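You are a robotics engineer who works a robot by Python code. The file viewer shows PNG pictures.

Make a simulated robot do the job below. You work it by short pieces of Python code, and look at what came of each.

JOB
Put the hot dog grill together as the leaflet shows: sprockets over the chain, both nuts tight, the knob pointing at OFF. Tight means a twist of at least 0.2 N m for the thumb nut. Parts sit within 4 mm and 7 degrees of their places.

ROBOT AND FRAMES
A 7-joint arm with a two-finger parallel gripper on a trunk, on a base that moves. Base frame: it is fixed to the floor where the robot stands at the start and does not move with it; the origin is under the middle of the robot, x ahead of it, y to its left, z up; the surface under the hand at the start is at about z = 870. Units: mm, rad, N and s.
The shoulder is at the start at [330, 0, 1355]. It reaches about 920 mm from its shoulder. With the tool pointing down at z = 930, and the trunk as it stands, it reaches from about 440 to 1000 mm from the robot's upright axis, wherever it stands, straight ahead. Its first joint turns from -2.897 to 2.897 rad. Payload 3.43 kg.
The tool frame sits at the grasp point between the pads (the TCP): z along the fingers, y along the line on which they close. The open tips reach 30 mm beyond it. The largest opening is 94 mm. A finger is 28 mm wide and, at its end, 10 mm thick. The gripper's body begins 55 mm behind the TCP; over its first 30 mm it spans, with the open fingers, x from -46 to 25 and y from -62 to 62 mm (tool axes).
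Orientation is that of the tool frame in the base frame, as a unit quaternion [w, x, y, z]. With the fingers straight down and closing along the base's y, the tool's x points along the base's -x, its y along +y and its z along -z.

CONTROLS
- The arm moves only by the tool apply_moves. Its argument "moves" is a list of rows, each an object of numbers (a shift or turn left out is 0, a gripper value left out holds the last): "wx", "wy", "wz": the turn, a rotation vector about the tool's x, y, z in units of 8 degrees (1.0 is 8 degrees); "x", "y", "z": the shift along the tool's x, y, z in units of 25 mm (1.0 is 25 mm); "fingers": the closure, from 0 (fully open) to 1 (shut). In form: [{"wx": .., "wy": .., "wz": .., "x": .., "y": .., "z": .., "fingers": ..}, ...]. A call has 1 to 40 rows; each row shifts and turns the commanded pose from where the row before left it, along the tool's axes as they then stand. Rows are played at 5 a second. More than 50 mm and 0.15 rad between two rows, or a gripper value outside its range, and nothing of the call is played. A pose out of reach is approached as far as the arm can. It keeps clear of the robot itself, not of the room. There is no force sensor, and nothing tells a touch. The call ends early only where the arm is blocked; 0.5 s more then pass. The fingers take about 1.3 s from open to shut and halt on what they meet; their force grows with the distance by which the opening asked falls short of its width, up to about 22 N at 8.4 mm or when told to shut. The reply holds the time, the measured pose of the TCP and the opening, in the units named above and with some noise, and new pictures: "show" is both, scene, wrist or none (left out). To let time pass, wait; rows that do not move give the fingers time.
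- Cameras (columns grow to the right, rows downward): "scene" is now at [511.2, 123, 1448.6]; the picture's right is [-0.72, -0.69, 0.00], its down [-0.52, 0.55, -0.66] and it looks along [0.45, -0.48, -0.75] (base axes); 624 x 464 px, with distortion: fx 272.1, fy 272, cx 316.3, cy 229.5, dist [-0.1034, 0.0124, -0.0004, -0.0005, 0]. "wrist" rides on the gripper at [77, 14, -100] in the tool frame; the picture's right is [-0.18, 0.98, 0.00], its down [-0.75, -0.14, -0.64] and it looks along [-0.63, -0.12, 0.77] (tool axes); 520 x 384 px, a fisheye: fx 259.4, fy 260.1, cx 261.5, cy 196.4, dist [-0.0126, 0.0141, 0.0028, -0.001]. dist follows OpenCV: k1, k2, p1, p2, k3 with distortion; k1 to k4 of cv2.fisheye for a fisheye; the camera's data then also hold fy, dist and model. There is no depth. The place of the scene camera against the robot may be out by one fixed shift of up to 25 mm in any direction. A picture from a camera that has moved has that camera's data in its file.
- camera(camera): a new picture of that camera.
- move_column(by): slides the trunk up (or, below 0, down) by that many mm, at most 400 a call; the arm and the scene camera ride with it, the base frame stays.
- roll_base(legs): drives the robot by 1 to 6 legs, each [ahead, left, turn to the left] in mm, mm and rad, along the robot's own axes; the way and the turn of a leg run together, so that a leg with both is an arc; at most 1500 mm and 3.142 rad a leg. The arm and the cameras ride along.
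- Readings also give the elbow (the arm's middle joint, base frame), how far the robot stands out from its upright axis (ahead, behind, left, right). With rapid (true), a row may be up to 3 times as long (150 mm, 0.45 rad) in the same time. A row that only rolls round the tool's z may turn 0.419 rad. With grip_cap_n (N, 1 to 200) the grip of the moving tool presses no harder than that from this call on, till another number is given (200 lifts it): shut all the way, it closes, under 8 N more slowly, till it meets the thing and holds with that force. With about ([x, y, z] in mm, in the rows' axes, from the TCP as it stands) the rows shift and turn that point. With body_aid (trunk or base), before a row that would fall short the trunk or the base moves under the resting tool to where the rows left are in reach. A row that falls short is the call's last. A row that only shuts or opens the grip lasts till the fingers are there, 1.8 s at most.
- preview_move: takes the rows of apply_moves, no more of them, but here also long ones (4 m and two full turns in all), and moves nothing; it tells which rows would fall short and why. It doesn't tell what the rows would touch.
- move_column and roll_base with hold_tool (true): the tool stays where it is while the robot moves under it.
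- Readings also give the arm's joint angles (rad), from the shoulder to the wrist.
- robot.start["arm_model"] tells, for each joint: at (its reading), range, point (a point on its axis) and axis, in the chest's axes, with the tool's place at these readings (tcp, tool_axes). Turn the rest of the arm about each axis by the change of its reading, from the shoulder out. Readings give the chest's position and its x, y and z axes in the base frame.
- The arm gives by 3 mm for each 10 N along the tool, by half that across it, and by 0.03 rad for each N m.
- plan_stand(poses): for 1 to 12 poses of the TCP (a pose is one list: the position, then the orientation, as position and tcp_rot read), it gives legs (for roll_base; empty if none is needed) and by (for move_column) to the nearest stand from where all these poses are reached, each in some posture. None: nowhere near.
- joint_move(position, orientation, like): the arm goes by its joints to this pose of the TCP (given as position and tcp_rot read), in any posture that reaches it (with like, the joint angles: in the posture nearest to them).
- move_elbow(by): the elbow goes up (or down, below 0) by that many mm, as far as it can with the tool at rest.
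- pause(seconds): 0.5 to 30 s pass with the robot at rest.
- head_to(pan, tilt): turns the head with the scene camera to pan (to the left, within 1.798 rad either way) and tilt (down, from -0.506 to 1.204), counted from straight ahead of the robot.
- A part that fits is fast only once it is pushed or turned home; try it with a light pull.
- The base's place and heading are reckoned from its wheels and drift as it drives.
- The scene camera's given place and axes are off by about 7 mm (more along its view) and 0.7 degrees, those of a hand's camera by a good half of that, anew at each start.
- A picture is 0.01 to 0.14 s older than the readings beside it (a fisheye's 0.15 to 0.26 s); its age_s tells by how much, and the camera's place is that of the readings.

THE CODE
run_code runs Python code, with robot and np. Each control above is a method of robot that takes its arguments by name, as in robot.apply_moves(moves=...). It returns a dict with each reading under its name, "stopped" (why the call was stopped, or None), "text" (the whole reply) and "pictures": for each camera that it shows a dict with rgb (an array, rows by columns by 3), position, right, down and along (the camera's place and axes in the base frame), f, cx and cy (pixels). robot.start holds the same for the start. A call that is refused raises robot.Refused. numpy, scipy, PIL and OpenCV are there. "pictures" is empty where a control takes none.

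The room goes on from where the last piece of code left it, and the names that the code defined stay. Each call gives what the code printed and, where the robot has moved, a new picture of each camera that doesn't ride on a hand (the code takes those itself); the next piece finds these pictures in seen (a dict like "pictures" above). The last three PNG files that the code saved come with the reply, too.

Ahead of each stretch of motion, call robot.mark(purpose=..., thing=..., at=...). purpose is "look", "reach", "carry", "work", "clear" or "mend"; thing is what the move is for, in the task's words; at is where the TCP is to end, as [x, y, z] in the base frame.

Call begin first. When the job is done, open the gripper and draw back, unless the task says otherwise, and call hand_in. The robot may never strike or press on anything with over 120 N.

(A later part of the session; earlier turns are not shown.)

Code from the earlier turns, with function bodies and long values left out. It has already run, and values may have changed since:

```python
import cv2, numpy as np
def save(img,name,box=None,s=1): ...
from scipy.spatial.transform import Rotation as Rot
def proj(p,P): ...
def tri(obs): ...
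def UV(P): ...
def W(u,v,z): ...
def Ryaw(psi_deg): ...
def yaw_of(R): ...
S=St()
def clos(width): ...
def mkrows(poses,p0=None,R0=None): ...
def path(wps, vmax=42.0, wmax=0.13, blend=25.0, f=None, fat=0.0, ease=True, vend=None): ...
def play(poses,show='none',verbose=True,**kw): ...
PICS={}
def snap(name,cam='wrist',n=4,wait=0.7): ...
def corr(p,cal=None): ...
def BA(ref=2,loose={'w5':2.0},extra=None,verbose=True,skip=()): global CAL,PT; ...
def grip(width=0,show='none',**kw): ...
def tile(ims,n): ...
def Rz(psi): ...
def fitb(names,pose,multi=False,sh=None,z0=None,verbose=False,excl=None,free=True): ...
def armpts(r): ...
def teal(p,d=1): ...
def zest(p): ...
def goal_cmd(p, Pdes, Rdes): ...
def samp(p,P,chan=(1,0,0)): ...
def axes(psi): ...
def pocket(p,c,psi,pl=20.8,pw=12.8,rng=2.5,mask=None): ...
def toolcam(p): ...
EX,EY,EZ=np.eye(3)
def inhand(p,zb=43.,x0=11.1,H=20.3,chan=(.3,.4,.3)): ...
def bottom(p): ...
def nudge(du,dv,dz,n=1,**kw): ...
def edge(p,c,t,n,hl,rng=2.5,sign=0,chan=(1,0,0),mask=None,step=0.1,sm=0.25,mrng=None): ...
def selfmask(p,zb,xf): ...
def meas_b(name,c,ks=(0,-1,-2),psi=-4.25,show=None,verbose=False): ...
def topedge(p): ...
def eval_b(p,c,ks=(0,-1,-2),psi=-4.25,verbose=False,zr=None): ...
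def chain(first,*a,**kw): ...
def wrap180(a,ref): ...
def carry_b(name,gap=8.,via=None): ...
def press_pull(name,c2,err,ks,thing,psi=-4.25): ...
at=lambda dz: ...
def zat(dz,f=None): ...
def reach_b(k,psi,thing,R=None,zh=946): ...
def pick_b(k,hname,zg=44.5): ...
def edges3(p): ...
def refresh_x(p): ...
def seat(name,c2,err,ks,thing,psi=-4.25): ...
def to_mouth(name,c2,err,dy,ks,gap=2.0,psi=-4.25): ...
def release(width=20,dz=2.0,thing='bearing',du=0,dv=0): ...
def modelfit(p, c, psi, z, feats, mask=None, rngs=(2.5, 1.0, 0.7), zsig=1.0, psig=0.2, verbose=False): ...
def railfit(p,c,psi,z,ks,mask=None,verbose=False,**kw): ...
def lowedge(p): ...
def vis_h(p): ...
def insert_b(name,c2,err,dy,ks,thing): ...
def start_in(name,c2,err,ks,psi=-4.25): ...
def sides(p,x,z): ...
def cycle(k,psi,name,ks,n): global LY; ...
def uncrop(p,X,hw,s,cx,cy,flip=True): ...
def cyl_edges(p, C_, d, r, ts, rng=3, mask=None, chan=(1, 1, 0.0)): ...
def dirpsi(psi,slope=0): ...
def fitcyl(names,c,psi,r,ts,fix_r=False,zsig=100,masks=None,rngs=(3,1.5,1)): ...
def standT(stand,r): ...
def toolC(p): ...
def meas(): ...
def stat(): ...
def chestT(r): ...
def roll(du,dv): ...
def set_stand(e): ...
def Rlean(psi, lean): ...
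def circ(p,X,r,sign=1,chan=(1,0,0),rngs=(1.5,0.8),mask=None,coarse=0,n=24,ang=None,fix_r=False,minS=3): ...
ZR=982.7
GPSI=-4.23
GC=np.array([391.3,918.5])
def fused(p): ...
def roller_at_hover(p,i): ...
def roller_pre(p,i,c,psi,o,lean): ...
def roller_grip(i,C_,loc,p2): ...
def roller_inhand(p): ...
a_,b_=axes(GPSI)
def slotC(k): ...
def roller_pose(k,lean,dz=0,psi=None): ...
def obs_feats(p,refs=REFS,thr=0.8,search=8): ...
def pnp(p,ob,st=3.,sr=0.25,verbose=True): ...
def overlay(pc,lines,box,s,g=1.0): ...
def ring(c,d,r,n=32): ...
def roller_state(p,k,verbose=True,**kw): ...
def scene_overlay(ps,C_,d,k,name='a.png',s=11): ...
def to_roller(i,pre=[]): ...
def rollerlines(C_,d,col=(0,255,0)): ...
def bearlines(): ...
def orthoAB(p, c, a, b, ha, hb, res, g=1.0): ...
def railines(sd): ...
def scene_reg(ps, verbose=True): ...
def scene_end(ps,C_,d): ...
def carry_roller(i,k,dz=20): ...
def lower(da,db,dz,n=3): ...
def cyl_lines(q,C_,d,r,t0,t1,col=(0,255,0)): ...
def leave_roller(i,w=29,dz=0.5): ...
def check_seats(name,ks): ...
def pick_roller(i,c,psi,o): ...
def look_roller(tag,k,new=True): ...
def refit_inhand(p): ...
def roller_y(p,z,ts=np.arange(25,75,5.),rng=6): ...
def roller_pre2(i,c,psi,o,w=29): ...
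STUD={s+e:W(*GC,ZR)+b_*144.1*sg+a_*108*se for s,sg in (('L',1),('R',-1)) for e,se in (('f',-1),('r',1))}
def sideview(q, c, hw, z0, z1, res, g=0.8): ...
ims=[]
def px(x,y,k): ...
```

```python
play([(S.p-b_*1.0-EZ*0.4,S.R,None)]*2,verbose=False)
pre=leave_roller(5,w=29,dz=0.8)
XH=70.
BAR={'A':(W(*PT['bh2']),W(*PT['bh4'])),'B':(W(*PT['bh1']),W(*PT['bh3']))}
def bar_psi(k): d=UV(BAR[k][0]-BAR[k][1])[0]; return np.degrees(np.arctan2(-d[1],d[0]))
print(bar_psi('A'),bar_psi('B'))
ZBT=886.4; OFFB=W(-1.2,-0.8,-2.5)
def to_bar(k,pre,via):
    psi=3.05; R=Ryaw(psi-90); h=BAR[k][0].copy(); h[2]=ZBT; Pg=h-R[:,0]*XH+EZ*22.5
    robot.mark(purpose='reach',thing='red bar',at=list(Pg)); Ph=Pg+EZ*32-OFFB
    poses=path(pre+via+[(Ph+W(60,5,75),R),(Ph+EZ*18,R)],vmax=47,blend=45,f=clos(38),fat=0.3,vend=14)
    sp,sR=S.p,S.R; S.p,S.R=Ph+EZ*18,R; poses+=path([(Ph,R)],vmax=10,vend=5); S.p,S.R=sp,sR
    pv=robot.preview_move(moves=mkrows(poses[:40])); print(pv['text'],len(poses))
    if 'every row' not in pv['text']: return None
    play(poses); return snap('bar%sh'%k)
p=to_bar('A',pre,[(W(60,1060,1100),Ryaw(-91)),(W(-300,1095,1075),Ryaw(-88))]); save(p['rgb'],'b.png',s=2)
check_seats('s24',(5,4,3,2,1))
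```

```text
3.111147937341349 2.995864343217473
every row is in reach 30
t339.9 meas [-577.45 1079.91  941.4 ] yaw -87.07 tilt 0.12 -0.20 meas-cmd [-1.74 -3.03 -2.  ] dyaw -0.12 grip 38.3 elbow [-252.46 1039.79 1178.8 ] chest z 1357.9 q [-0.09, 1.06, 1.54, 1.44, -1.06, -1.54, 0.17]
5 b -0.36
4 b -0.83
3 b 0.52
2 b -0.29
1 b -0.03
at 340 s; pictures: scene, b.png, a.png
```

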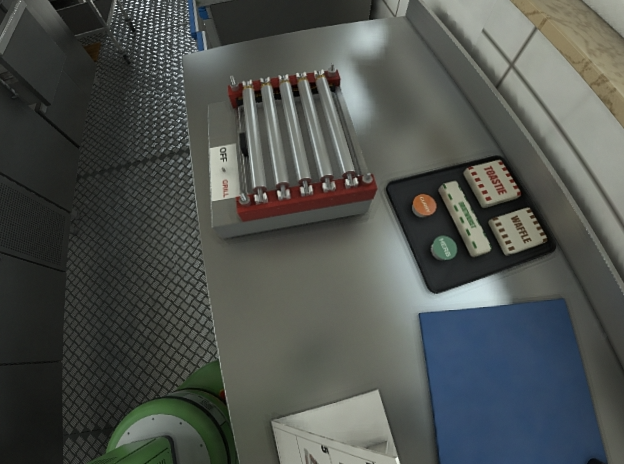

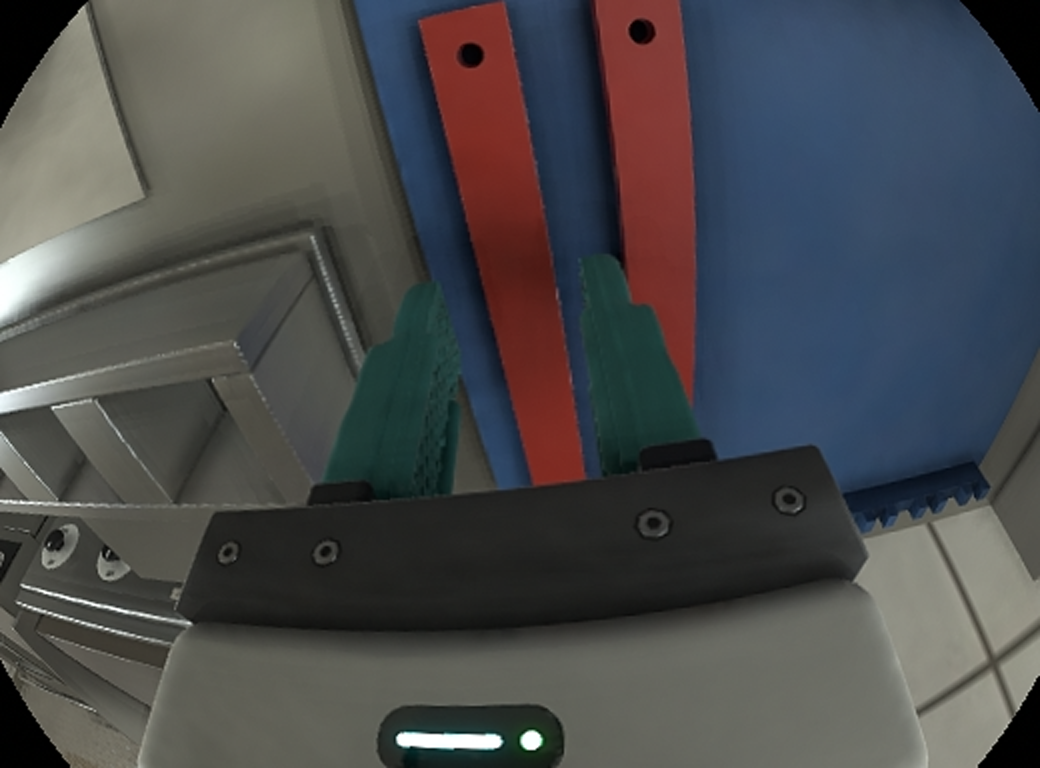

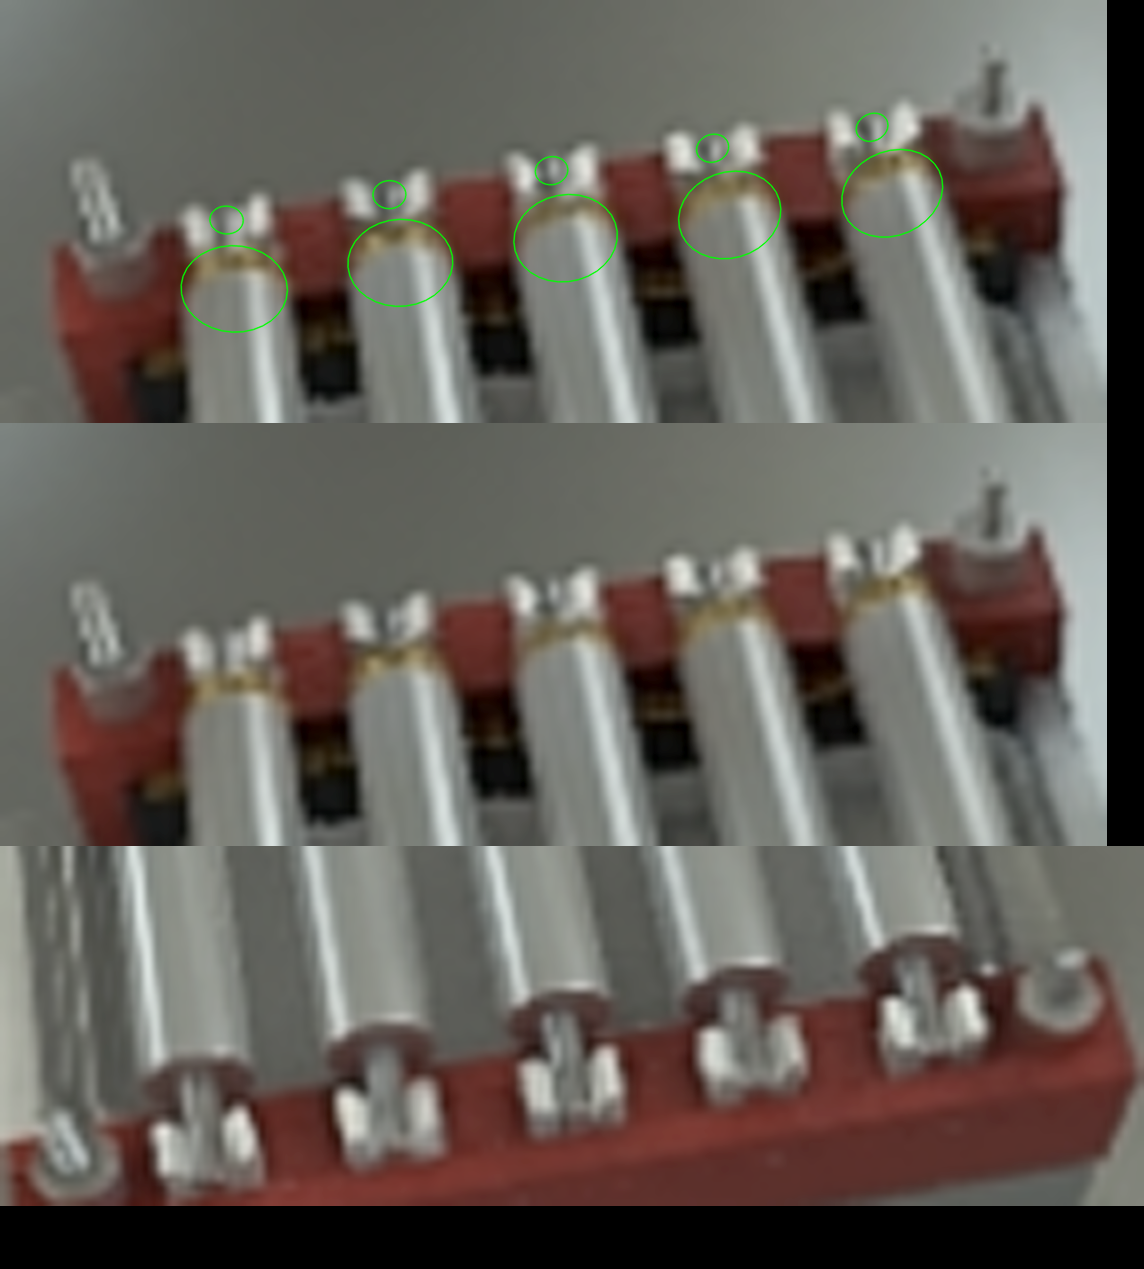

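```python
EY=np.array([0,1.,0])
def barfit(p,x0,y0,z0,xs,zsig=5,BW=24.0,verbose=True):
    # bar's top face in the tool frame: hole at (x0,y0,z0); returns hole, yaw (deg, about tool z)
    q=toolcam(p); cam=np.array(q['position']); mk=teal(p,2); th=0.; c=np.array([x0,y0,z0],float); z00=z0
    for rng in (3.5,1.5,0.8):
        d=np.array([np.cos(th),np.sin(th),0]); n=np.array([-np.sin(th),np.cos(th),0]); A_=[];y=[]
        for x in xs:
            for sd in (1,-1):
                Pp=c+d*(x-c[0])+n*sd*BW/2
                o,s=edge(q,Pp,d,n*sd,3,rng,-1,(1,0,0),mask=mk)
                if o is None or s<8: continue
                A_.append([sd,sd*(x-c[0]),sd*(cam-Pp)@n/(Pp[2]-cam[2])]); y.append(o)
        N=len(y); A_=np.array(A_+[[0,0,0.1/zsig]]); y=np.array(y+[(z00-c[2])*0.1/zsig]); w_=np.ones(len(y))
        for j in range(5):
            x=np.linalg.lstsq(A_*w_[:,None],y*w_,rcond=None)[0]; e=y-A_@x; w_=1/np.sqrt(1+(e/0.15)**2)
        c=c+n*x[0]+[0,0,x[2]]; th+=x[1]
    r=3.7
    for rng in (3.0,1.2,0.7):
        A_=[];y2=[]
        for t in np.linspace(0,2*np.pi,20,endpoint=False):
            n_=np.array([np.cos(t),np.sin(t),0]); o,s=edge(q,c*[1,1,1]+n_*r if rng==3.0 else h+n_*r,np.array([-n_[1],n_[0],0]),n_,0.6,rng,1,(1,0,0))
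            if o is not None and s>5: A_.append([n_[0],n_[1],1]); y2.append(o)
        if len(y2)<8: h=c.copy(); break
        A_=np.array(A_+[[0,0,1.0]]); y2=np.array(y2+[0]); w_=np.ones(len(y2))
        for j in range(5):
            x=np.linalg.lstsq(A_*w_[:,None],y2*w_,rcond=None)[0]; e2=y2-A_@x; w_=1/np.sqrt(1+(e2/0.2)**2)
        h=(c if rng==3.0 else h)+[x[0],x[1],0]; r+=x[2]
    if verbose: print('edges y %.2f z %.2f yaw %.2f N %d rms %.2f | hole'%(c[1],c[2],np.degrees(th),N,np.sqrt(np.mean(e[:N]**2))),h.round(2),'r %.2f'%r)
    return np.array([h[0],c[1],c[2]]),np.degrees(th)
pt,Rt=fused(p); h0=Rt.T@(BAR['A'][0]*[1,1,0]+EZ*ZBT-pt); print(h0)
h,th=barfit(p,*h0,np.arange(-80,80,8.)); h,th=barfit(p,*h,np.arange(-80,80,8.)); h2,th2=barfit(p,*h0,np.arange(-80,80,8.),zsig=0.01)
pt,Rt=toolC(p); print(UV(pt+Rt@h)[0],yaw_of(Rt))
```

```text
[70.04  2.31 54.73]
edges y -0.14 z 52.14 yaw -0.08 N 40 rms 0.11 | hole [72.05 -0.36 52.14] r 3.61
edges y -0.14 z 52.13 yaw -0.08 N 40 rms 0.11 | hole [72.05 -0.36 52.13] r 3.61
edges y -0.46 z 54.73 yaw -0.08 N 40 rms 0.24 | hole [71.96 -0.62 54.73] r 3.67
[-504.99 1075.85  888.47] -87.08467775837309
at 340 s; pictures: none, as the robot has not moved
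```

```python
d_=S.R@np.array([1.0,0.0,30.6]); p0=S.p.copy()
play(path([(p0+d_,S.R)],vmax=10,vend=4,f=clos(32))); grip(0)
p=snap('barAc',wait=0.5); h,th=barfit(p,71,-0.3,22,np.arange(20,80,5.)); h,th=barfit(p,*h,np.r_[np.arange(-70,-15,6.),np.arange(20,80,5.)]); save(p['rgb'],'b.png',s=2)
pt,Rt=fused(p); print(Rt.T@(BAR['A'][0]*[1,1,0]+EZ*ZBT-pt))
```

```text
t341.3 meas [-575.38 1082.13  910.6 ] yaw -87.07 tilt 0.22 -0.14 meas-cmd [-0.67 -0.75 -2.2 ] dyaw -0.12 grip 32.2 elbow [-253.71 1034.17 1166.3 ] chest z 1357.9 q [-0.09, 1.02, 1.56, 1.4, -1.03, -1.49, 0.2]
t342.0 meas [-575.83 1082.13  910.2 ] yaw -87.07 tilt 0.27 -0.24 meas-cmd [-1.12 -0.76 -2.6 ] dyaw -0.12 grip 23.5 elbow [-253.61 1033.68 1167.9 ] chest z 1357.9 q [-0.09, 1.02, 1.56, 1.4, -1.03, -1.49, 0.2]
edges y -0.01 z 22.32 yaw 0.01 N 24 rms 0.05 | hole [71.31 -0.2  22.32] r 3.69
edges y 0.01 z 22.28 yaw 0.05 N 33 rms 0.06 | hole [71.31 -0.2  22.28] r 3.69
[68.7   0.25 24.33]
at 342 s; pictures: scene, b.png
```

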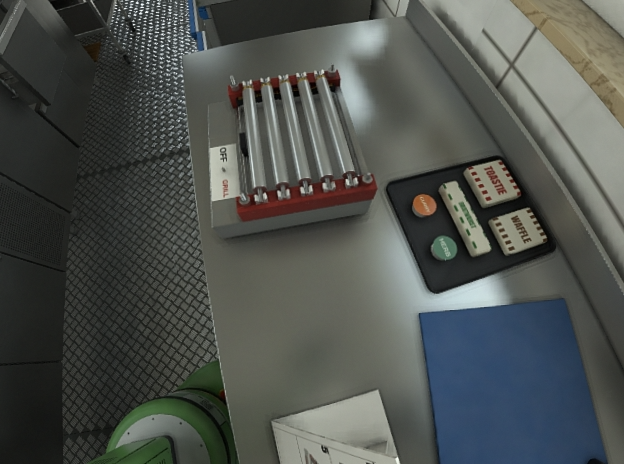

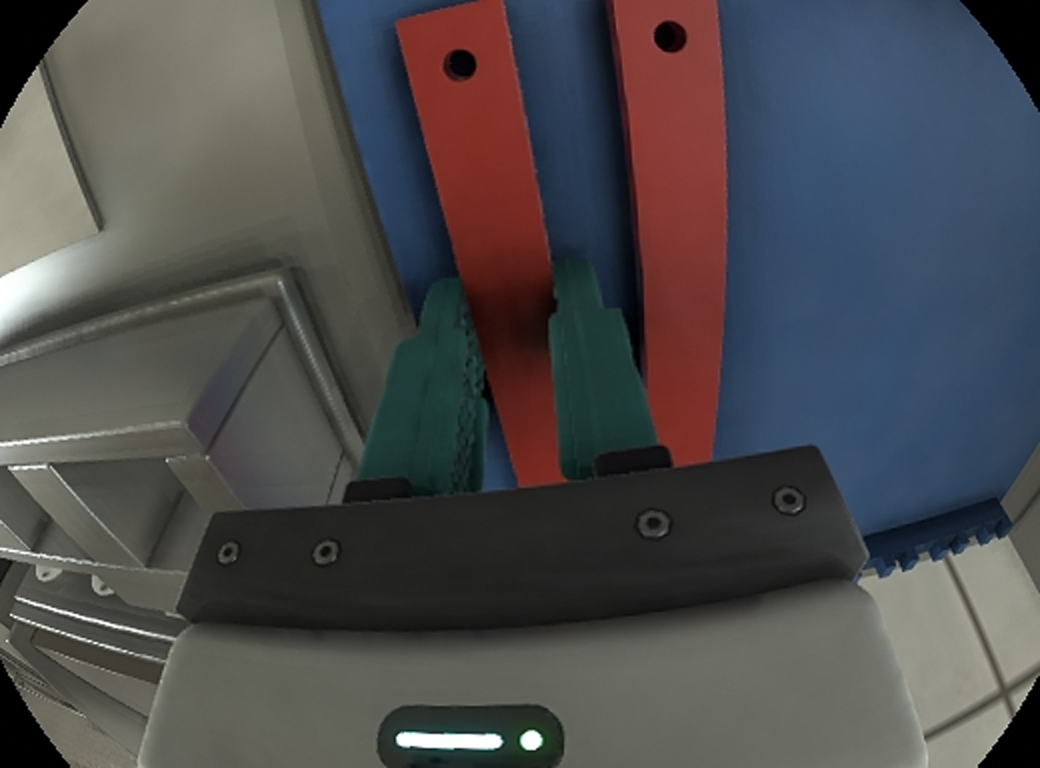

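```python
HB={'h':np.array([71.3,-0.1,22.3]),'th':0.0}
def bar_pose(sd,dz):
    R=Ryaw(GPSI); return STUD[sd+'f']+EZ*(22+dz)-R@HB['h'],R
Pf,Rf=bar_pose('R',0); print(UV(Pf)[0]); robot.mark(purpose='carry',thing='red bar',at=list(Pf))
P0=S.p.copy(); R0=S.R.copy()
play(path([(P0+EZ*25,R0),(P0+W(12,3,65),R0)],vmax=18,blend=12))
p=snap('barAl'); h,th=barfit(p,*HB['h'],np.arange(44,80,4.)); h1,th1=barfit(p,*HB['h'],np.arange(18,44,3.)); h2,th2=barfit(p,*HB['h'],np.arange(-80,-20,4.)); save(p['rgb'],'b.png',s=2)
p=PICS['barAc']; h,th=barfit(p,*HB['h'],np.arange(44,80,4.)); h1,th1=barfit(p,*HB['h'],np.arange(18,44,3.)); h2,th2=barfit(p,*HB['h'],np.arange(-80,-20,4.))
```

```text
[ 250.4   871.28 1027.  ]
t343.6 meas [-564.66 1085.76  976.6 ] yaw -87.07 tilt 0.27 -0.24 meas-cmd [-1.95 -0.13 -1.2 ] dyaw -0.12 grip 23.4 elbow [-238.69 1050.93 1189.8 ] chest z 1357.5 q [-0.13, 1.1, 1.52, 1.52, -1.1, -1.6, 0.15]
edges y 0.08 z 21.83 yaw 0.01 N 18 rms 0.03 | hole [71.42 -0.02 21.83] r 3.81
edges y 0.14 z 21.35 yaw 0.03 N 18 rms 0.05 | hole [71.44  0.04 21.35] r 3.79
edges y -0.62 z 22.30 yaw -0.15 N 12 rms 0.12 | hole [71.4  -0.08 22.3 ] r 3.82
edges y -0.05 z 22.59 yaw -0.02 N 18 rms 0.04 | hole [71.29 -0.24 22.59] r 3.70
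edges y 0.04 z 21.99 yaw 0.03 N 17 rms 0.05 | hole [71.32 -0.17 21.99] r 3.68
edges y -0.23 z 22.30 yaw -0.05 N 12 rms 0.07 | hole [71.31 -0.2  22.3 ] r 3.69
at 344 s; pictures: scene, b.png
```

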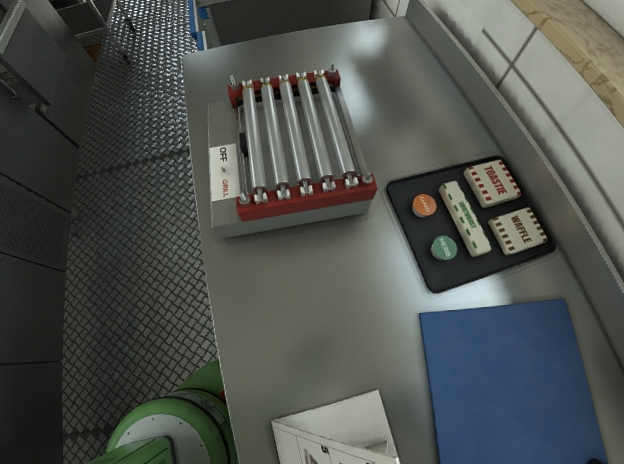

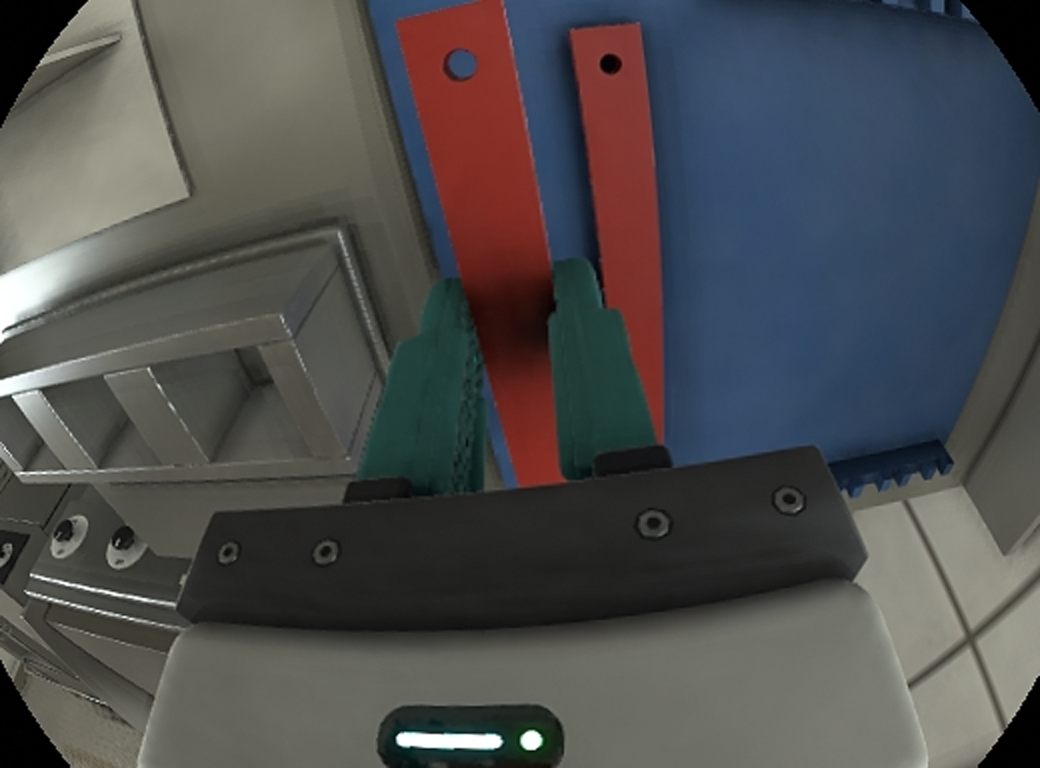

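```python
HB['h']=np.array([71.35,-0.1,22.3])
Ph,Rh=bar_pose('R',29); Ph=Ph-W(-1.0,-0.8,1.5)
mid=path([(W(-480,1095,1050),Ryaw(-86)),(W(-230,1105,1085),Ryaw(-74)),(W(30,1050,1095),Ryaw(-40)),(Ph+W(-15,15,42),Rh),(Ph+EZ*18,Rh)],vmax=45,blend=40,vend=14)
sp,sR=S.p,S.R; S.p,S.R=Ph+EZ*18,Rh; poses=mid+path([(Ph,Rh)],vmax=9,vend=4); S.p,S.R=sp,sR
pv=robot.preview_move(moves=mkrows(poses)); print(pv['text'],len(poses))
if 'every row' in pv['text']:
    play(poses); p=snap('barAa'); save(p['rgb'],'b.png',s=2); ps=snap('s25','scene',wait=0); save(ps['rgb'],'a.png',box=(200,90,400,230),s=5)
```

```text
every row is in reach 27
t349.3 meas [ 249.61  870.08 1055.1 ] yaw -4.16 tilt 0.32 -0.18 meas-cmd [-1.78 -2.04  0.6 ] dyaw 0.07 grip 23.4 elbow [  93.77  583.6  1263.5 ] chest z 1358.6 q [-2.05, 1.3, 1.52, 1.48, -1.3, -1.6, 0.66]
at 349 s; pictures: scene, b.png, a.png
```

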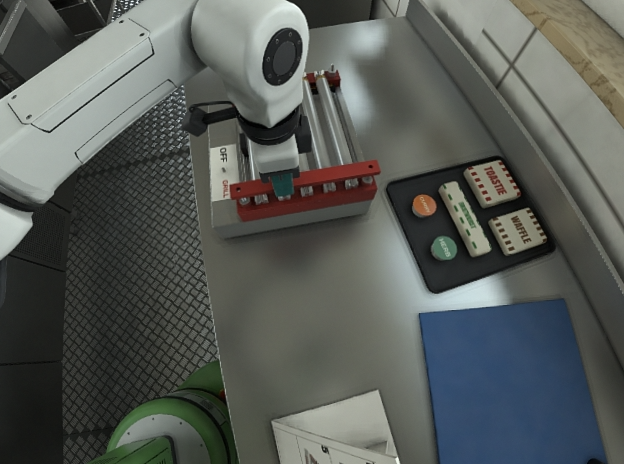

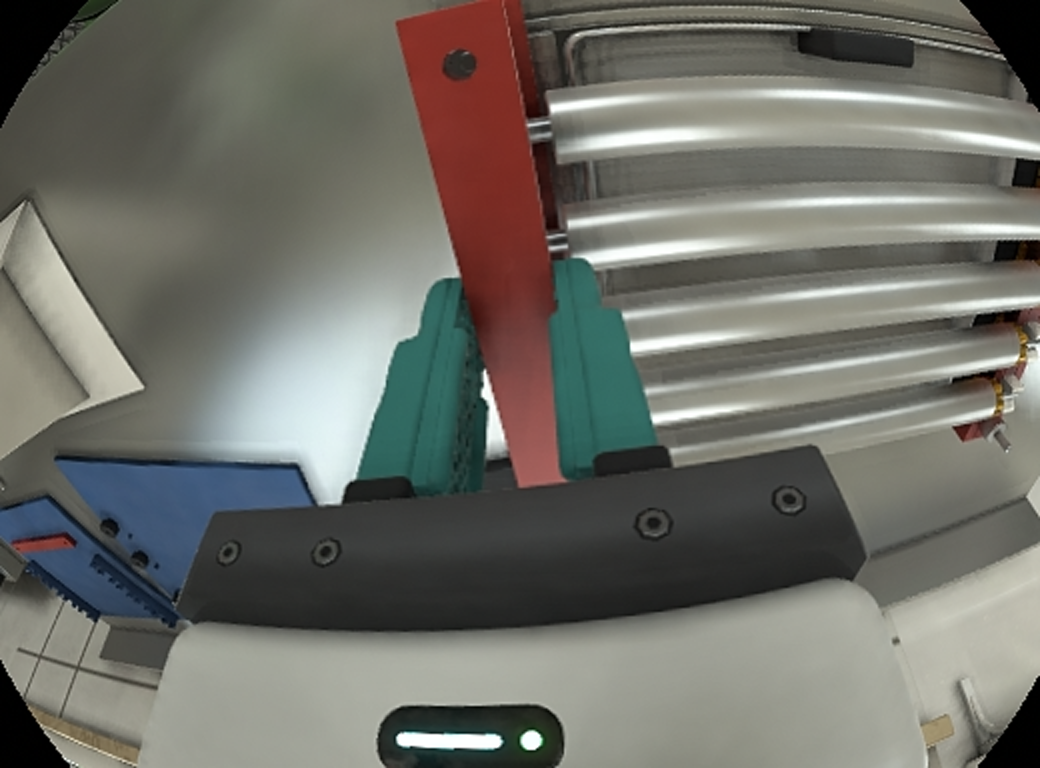

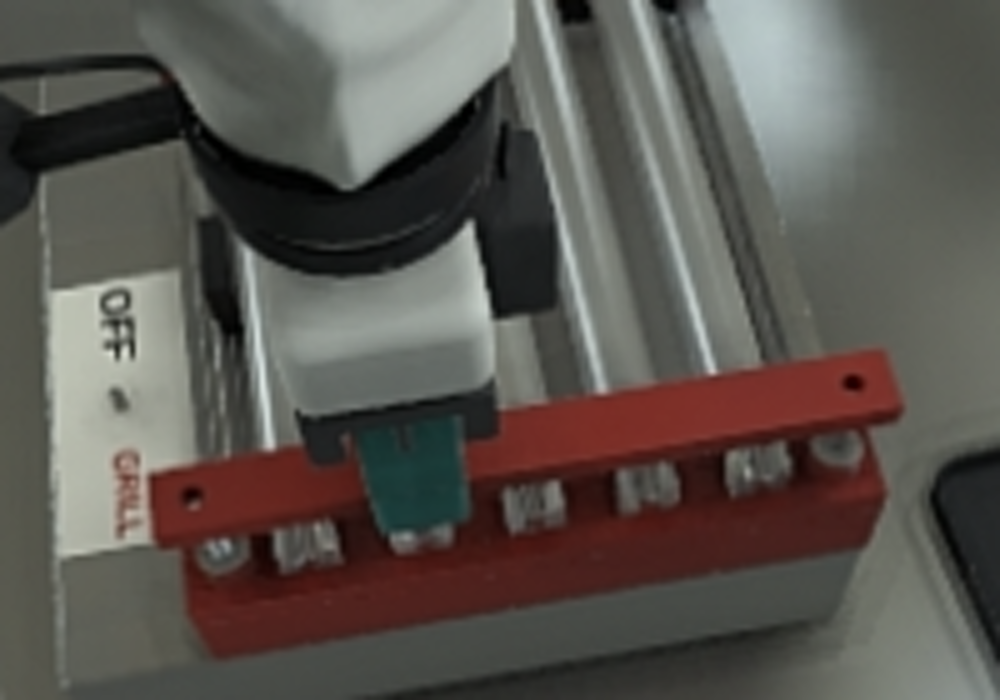

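```python
h,th=barfit(p,*HB['h'],np.arange(30,80,4.))
pt,Rt=toolC(p); Hf=pt+Rt@HB['h']; Hr=Hf-Rt[:,0]*216; M=np.array([a_,b_,EZ]); print('front',M@(Hf-STUD['Rf']),'rear',M@(Hr-STUD['Rr']))
q=corr(p)
im1=orthoAB(q,STUD['Rf']+EZ*34.5,a_,b_,12,12,0.05,0.6)
im2=orthoAB(q,STUD['Rf']+a_*40+b_*15+EZ*2,a_,b_,60,32,0.2,0.7)
save(tile([im1,im2],2),'a.png')
pc=corr(ps); ims=[]
for c in (STUD['Rf']+EZ*12,STUD['Rr']+EZ*12,STUD['Rf']+EZ*(Hf[2]-ZR),STUD['Rr']+EZ*(Hr[2]-ZR)): ims.append(orthoAB(pc,c,a_,b_,20,20,0.15,0.7))
save(tile(ims,4),'b.png')
```

```text
edges y 0.01 z 26.31 yaw -0.11 N 26 rms 0.05 | hole [71.18 -0.79 26.31] r 3.78
front [-0.72  1.21 50.69] rear [-0.72  1.66 50.18]
at 349 s; pictures: a.png, b.png
```

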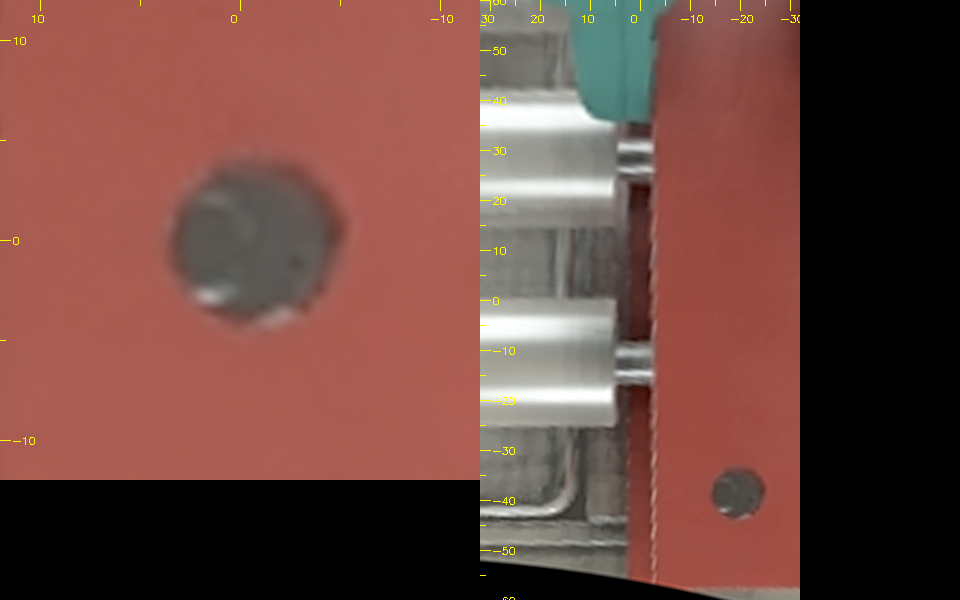

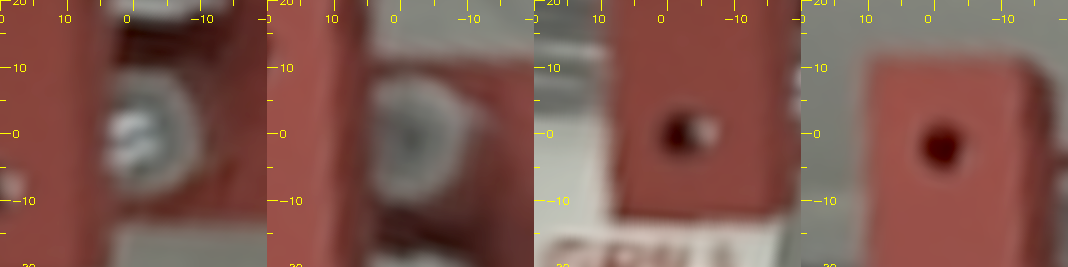

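```python
ps=snap('s25','scene',n=10,wait=0); pc=corr(ps); cR=W(*GC,ZR)-b_*144.1
im=orthoAB(pc,cR+EZ*48,b_,-a_,35,135,0.22,0.7); save(im,'a.png')
for x in (-116,-100,-85,-70,10,30,50,70,90,105,116):
    o1=edge(pc,cR+EZ*48+a_*x+b_*11,a_,b_,5,4,-1,(1,-1,0),sm=0.8); o2=edge(pc,cR+EZ*48+a_*x-b_*13,a_,b_,5,3,1,(1,0,0),sm=0.8); o3=edge(pc,cR+a_*x-b_*16,a_,b_,5,4,1,(1,0,0),sm=0.8)
    print(x,[None if o[0] is None else (round(o[0],2),round(o[1])) for o in (o1,o2,o3)])
# wrist: rail's inner edge and rollers
for x in (-122,-115,-108,-101,-96,-62,-58): print(x,edge(q,cR+a_*x+b_*16,a_,b_,2,3,-1,(1,-1,0)))
for k in (1,2,3,4):
    e=cyl_edges(q,slotC(k),b_,12.5,np.arange(-110,100,15),2.5,teal(p,2),(1,1,1))
    for sd in (1,-1):
        t=np.array([x[0] for x in e if x[1]==sd]); o=np.array([x[2]*(x[3]@a_) for x in e if x[1]==sd])
        if len(t)>5: pf=np.polyfit(t,o,1); print(k,sd,len(t),'at -144: %.2f slope deg %.2f rms %.2f'%(np.polyval(pf,-144),np.degrees(pf[0]),np.std(o-np.polyval(pf,t))))
```

```text
-116 [(np.float64(-0.21), 11), (np.float64(0.13), 6), (np.float64(-2.11), 1)]
-100 [(np.float64(0.12), 11), (np.float64(-0.52), 6), (np.float64(-2.97), 1)]
-85 [(np.float64(0.23), 11), (np.float64(0.09), 6), (np.float64(-3.3), 1)]
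-70 [(np.float64(-0.04), 4), (np.float64(-0.18), 7), (np.float64(-3.65), 1)]
10 [(np.float64(0.55), 13), (np.float64(0.92), 14), (np.float64(-2.65), 1)]
30 [(np.float64(0.43), 14), (np.float64(0.89), 14), (np.float64(-0.89), 2)]
50 [(np.float64(0.74), 13), (np.float64(0.98), 16), (np.float64(-3.17), 1)]
70 [(np.float64(0.71), 13), (np.float64(1.01), 18), None]
90 [(np.float64(0.9), 13), (np.float64(1.15), 17), None]
105 [(np.float64(0.93), 13), (np.float64(1.15), 15), (np.float64(-1.01), 4)]
116 [(np.float64(0.95), 12), (np.float64(1.33), 13), (np.float64(-0.76), 7)]
-122 (np.float64(1.5404124483466202), np.float32(34.773407))
-115 (np.float64(1.5106459800154024), np.float32(31.36255))
-108 (np.float64(1.4929089476354473), np.float32(26.079891))
-101 (np.float64(1.6167596843093683), np.float32(22.539818))
-96 (np.float64(1.505143836140638), np.float32(20.661518))
-62 (None, 0)
-58 (np.float64(1.2333245955407666), np.float32(9.897026))
1 1 14 at -144: -1.00 slope deg 0.19 rms 0.09
1 -1 14 at -144: -1.27 slope deg 0.20 rms 0.05
2 1 13 at -144: 1.00 slope deg -0.56 rms 0.80
2 -1 14 at -144: -1.02 slope deg 0.08 rms 0.05
3 1 14 at -144: -1.37 slope deg 0.24 rms 0.40
3 -1 13 at -144: -1.09 slope deg 0.11 rms 0.05
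4 1 13 at -144: -1.92 slope deg 0.38 rms 0.90
4 -1 11 at -144: -1.39 slope deg 0.13 rms 0.10
at 349 s; pictures: a.png
```

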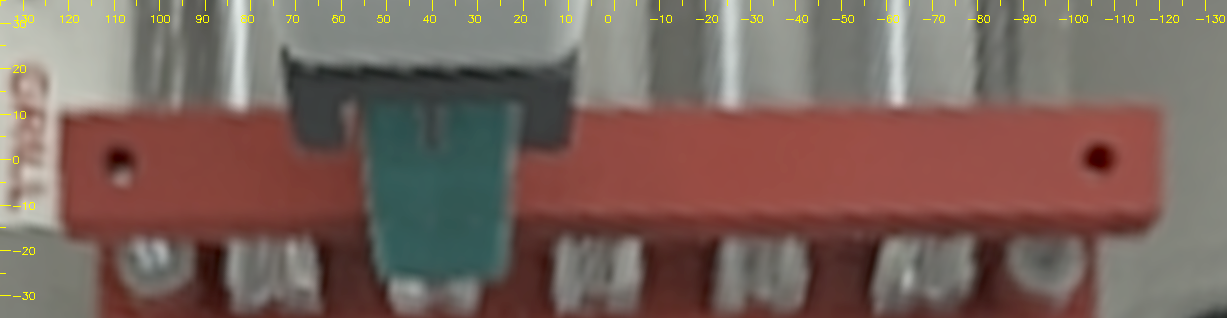

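```python
def bar_move(da,db,dyaw,zs,ts=None):
    p0=S.p.copy(); R0=S.R.copy(); piv=p0+R0@HB['h']; rows=[]
    for j,z in enumerate(zs):
        t=min(1,(j+1)/2) if ts is None else ts[j]; Rr=Rot.from_euler('z',np.radians(dyaw*t)).as_matrix()
        rows.append((piv+Rr@(p0-piv)+(a_*da+b_*db)*t-EZ*z,Rr@R0,None))
    return play(rows)
def bar_look(tag,sd):
    p=snap(tag); q=corr(p); pt,Rt=toolC(p); Hf=pt+Rt@HB['h']; Hr=Hf-Rt[:,0]*216; M=np.array([a_,b_,EZ]); print('front',M@(Hf-STUD[sd+'f']),'rear',M@(Hr-STUD[sd+'r']))
    barfit(p,*HB['h'],np.arange(30,80,4.))
    cR=(STUD[sd+'f']+STUD[sd+'r'])/2
    print('rail edge',[None if o is None else round(o,2) for o in [edge(q,cR+a_*x+b_*16,a_,b_,2,3,-1,(1,-1,0))[0] for x in (-122,-115,-108,-101,-96,-58)]])
    ps=snap('s_'+tag,'scene',wait=0); pc=corr(ps)
    im1=orthoAB(q,STUD[sd+'f']+EZ*34.5,a_,b_,8,8,0.045,0.6); im2=cv2.resize(p['rgb'][:178,100:420],None,fx=2,fy=2,interpolation=cv2.INTER_CUBIC)
    im3=orthoAB(pc,cR+EZ*(Hf[2]-ZR-2.5),b_,-a_,45,135,0.26,0.7)
    save(tile([np.hstack([im1[:356],im2[:356]]),im3],1),'a.png'); return p
bar_move(0.5,0.3,-0.29,[0.5,2,4.5,7,9]); p=bar_look('barAb','R')
```

```text
t350.6 meas [ 249.73  871.25 1048.  ] yaw -4.05 tilt 0.36 -0.54 meas-cmd [-1.57 -1.37  2.5 ] dyaw 0.47 grip 23.7 elbow [  87.01  584.07 1258.3 ] chest z 1358.6 q [-2.05, 1.3, 1.53, 1.47, -1.28, -1.59, 0.66]
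front [-0.33 -0.57 45.15] rear [-0.34 -0.2  43.09]
edges y -0.00 z 26.06 yaw -0.14 N 26 rms 0.07 | hole [71.14 -0.72 26.06] r 3.83
rail edge [np.float64(1.18), np.float64(1.18), np.float64(1.13), np.float64(1.12), np.float64(1.05), np.float64(0.98)]
at 351 s; pictures: scene, a.png
```

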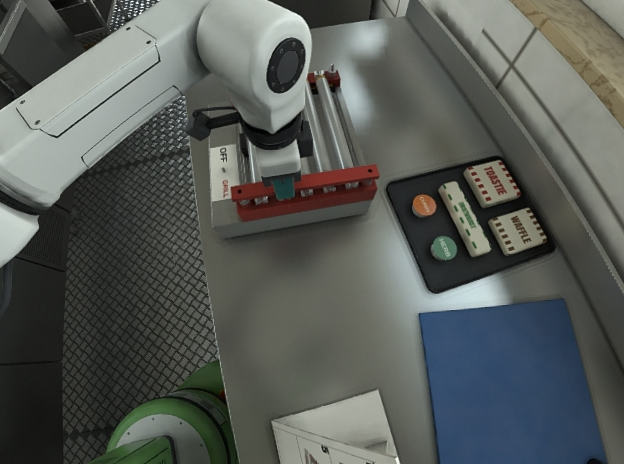

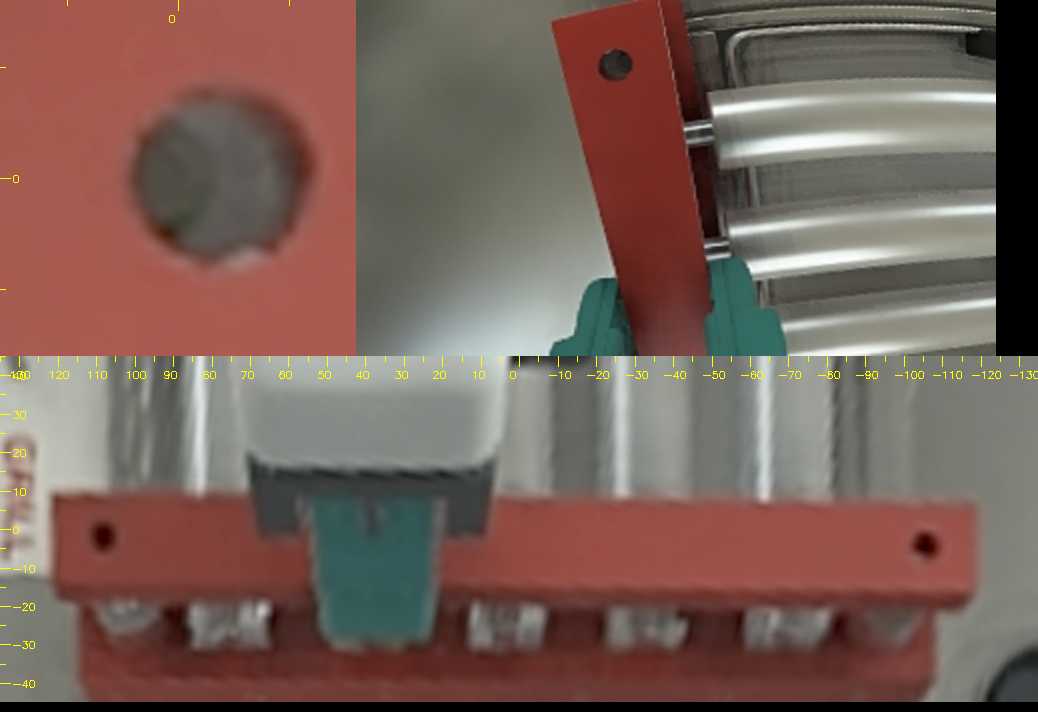

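```python
bar_move(0,1.7,0,[-0.5,-0.5,-0.5]); p=bar_look('barAc2','R')
```

```text
t351.3 meas [ 251.45  872.53 1048.2 ] yaw -4.05 tilt 0.32 -0.18 meas-cmd [-1.54 -0.22  2.2 ] dyaw 0.47 grip 23.3 elbow [  89.72  582.33 1256.8 ] chest z 1358.5 q [-2.05, 1.29, 1.52, 1.47, -1.28, -1.58, 0.67]
front [-0.73  2.87 42.38] rear [-0.73  2.93 41.9 ]
edges y -0.07 z 24.97 yaw -0.29 N 26 rms 0.08 | hole [71.   -0.81 24.97] r 3.85
rail edge [None, None, None, None, np.float64(-2.35), np.float64(-2.13)]
at 351 s; pictures: scene, a.png
```

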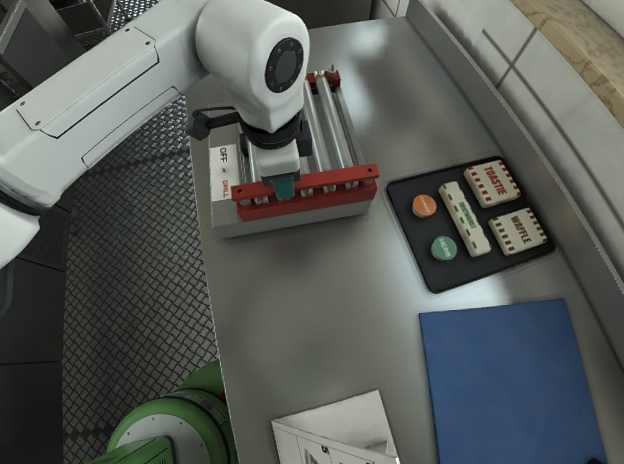

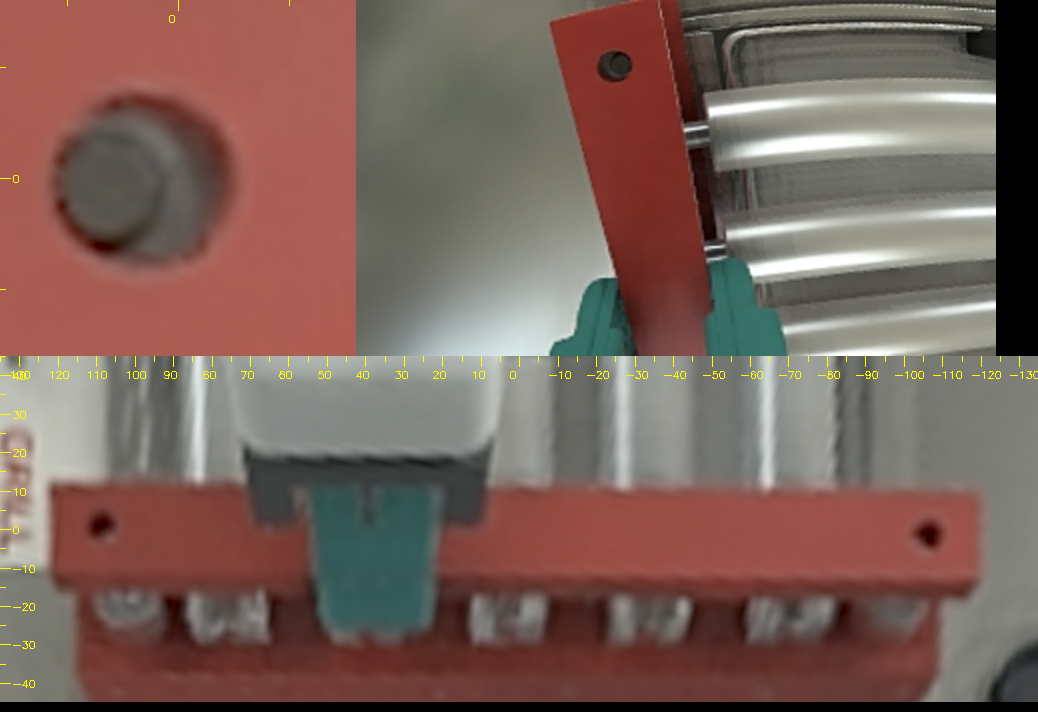

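```python
def rel_yaw(p,sgn=1,verbose=True):
    q=corr(p); sl=[];of=[]
    for k in (1,2,3,4):
        e=cyl_edges(q,slotC(k),b_,12.5,np.arange(-110,100,15) if sgn>0 else np.arange(-90,112,15),2.8,teal(p,2),(1,1,1))
        for sd in (1,-1):
            t=np.array([x[0] for x in e if x[1]==sd]); o=np.array([x[2]*(x[3]@a_) for x in e if x[1]==sd])
            if len(t)>8:
                pf=np.polyfit(t,o,1); r=np.std(o-np.polyval(pf,t))
                if r<0.13: sl.append(np.degrees(pf[0])); of.append(np.polyval(pf,-144*sgn))
    pt,Rt=toolC(p); y=yaw_of(Rt)-GPSI+np.mean(sl)
    if verbose: print('slopes',np.round(sl,2),'offs',np.round(of,1),'tool yaw against grill %.2f -> rear %.2f mm'%(y,np.radians(y)*216))
    return y
for n in ('barAa','barAb','barAc2'): rel_yaw(PICS[n])
def bar_scene(ps,sd,z,xs=(-116,-100,-85,10,30,50,70,90,105,116)):
    pc=corr(ps); cR=(STUD[sd+'f']+STUD[sd+'r'])/2; X=[];Y=[]
    for x in xs:
        o,s=edge(pc,cR+EZ*z+a_*x+b_*12,a_,b_,5,6,-1,(1,-1,0),sm=0.8)
        if o is not None and s>7: X.append(x);Y.append(o)
    pf=np.polyfit(X,Y,1); return np.polyval(pf,[-108,108]).round(2)
for n in ('s25','s_barAb','s_barAc2'): print(n,bar_scene(PICS[n],'R',43))
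```

```text
slopes [0.19 0.2  0.08 0.13 0.18] offs [-1.  -1.3 -1.  -1.1 -1.5] tool yaw against grill 0.27 -> rear 1.04 mm
slopes [0.19 0.21 0.11] offs [-0.8 -0.8 -0.4] tool yaw against grill 0.27 -> rear 1.01 mm
slopes [0.27 0.32] offs [-1.2 -1.2] tool yaw against grill 0.31 -> rear 1.17 mm
s25 [2.34 3.27]
s_barAb [-2.47 -5.  ]
s_barAc2 [-1.63 -3.77]
at 351 s; pictures: none, as the robot has not moved
```

```python
bar_move(0.2,0,-0.3,[0,0.5,1.5,3]); p=bar_look('barAd','R'); rel_yaw(p); print(bar_scene(PICS['s_barAd'],'R',39))
```

```text
t352.5 meas [ 252.1   871.56 1044.6 ] yaw -4.41 tilt 0.18 -0.27 meas-cmd [-0.51 -1.36  1.6 ] dyaw 0.41 grip 23.3 elbow [  90.83  582.79 1258.8 ] chest z 1358.6 q [-2.05, 1.29, 1.53, 1.46, -1.28, -1.58, 0.68]
front [-0.78  3.19 39.28] rear [-0.79  2.03 38.1 ]
edges y -0.07 z 24.96 yaw -0.30 N 26 rms 0.08 | hole [70.82 -1.08 24.96] r 3.59
rail edge [np.float64(2.08), np.float64(2.09), np.float64(2.13), np.float64(2.22), np.float64(-2.1), np.float64(-2.0)]
slopes [0.12 0.18 0.07 0.17 0.08] offs [-1.3 -1.5 -1.  -1.2 -1. ] tool yaw against grill -0.18 -> rear -0.69 mm
[ 0.05 -3.87]
at 353 s; pictures: scene, a.png
```

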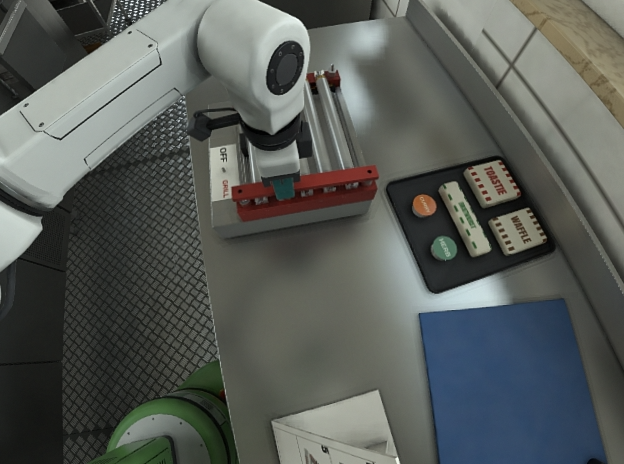

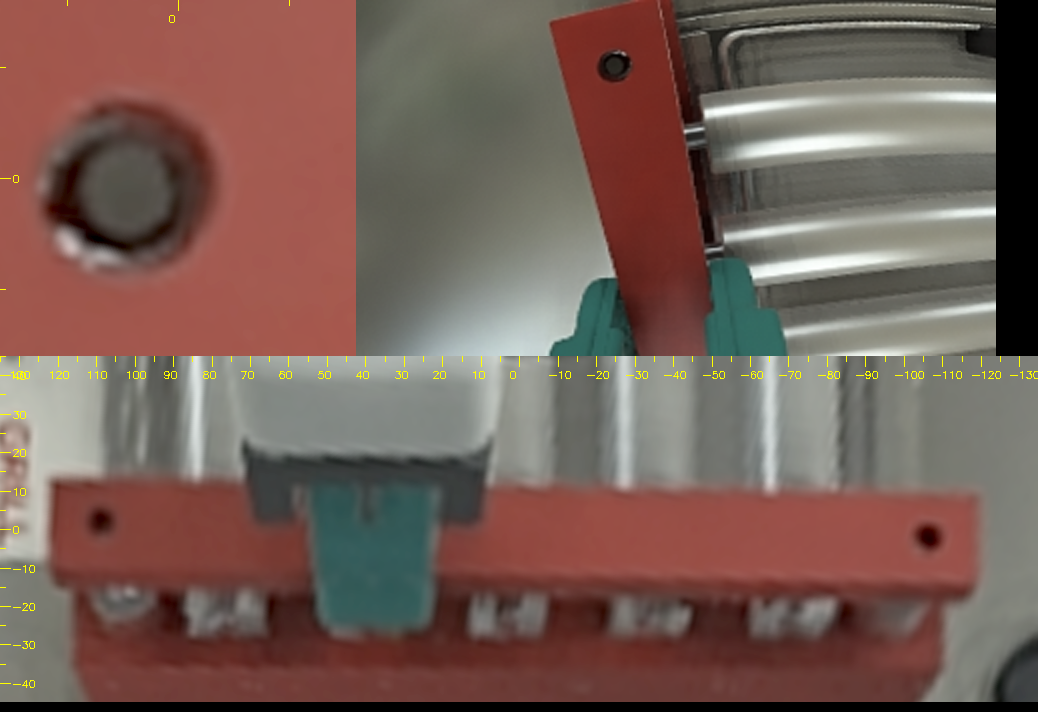

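```python
bar_move(0,-0.3,0,[3,6,9,12]); p=bar_look('barAe','R'); rel_yaw(p); print(bar_scene(PICS['s_barAe'],'R',27))
```

```text
t353.6 meas [ 251.27  869.84 1034.  ] yaw -4.41 tilt 0.32 -0.18 meas-cmd [-1.03 -3.05  3.  ] dyaw 0.41 grip 23.3 elbow [  87.74  585.61 1253.7 ] chest z 1358.5 q [-2.05, 1.28, 1.55, 1.46, -1.28, -1.56, 0.68]
front [ 1.18  1.78 28.19] rear [ 1.18  0.74 27.55]
edges y -0.13 z 25.16 yaw -0.30 N 26 rms 0.07 | hole [70.89 -1.29 25.16] r 3.71
rail edge [None, np.float64(2.25), np.float64(2.25), np.float64(2.29), np.float64(2.21), np.float64(-2.94)]
slopes [0.13] offs [0.5] tool yaw against grill -0.15 -> rear -0.55 mm
[-1.15 -4.05]
at 354 s; pictures: scene, a.png
```

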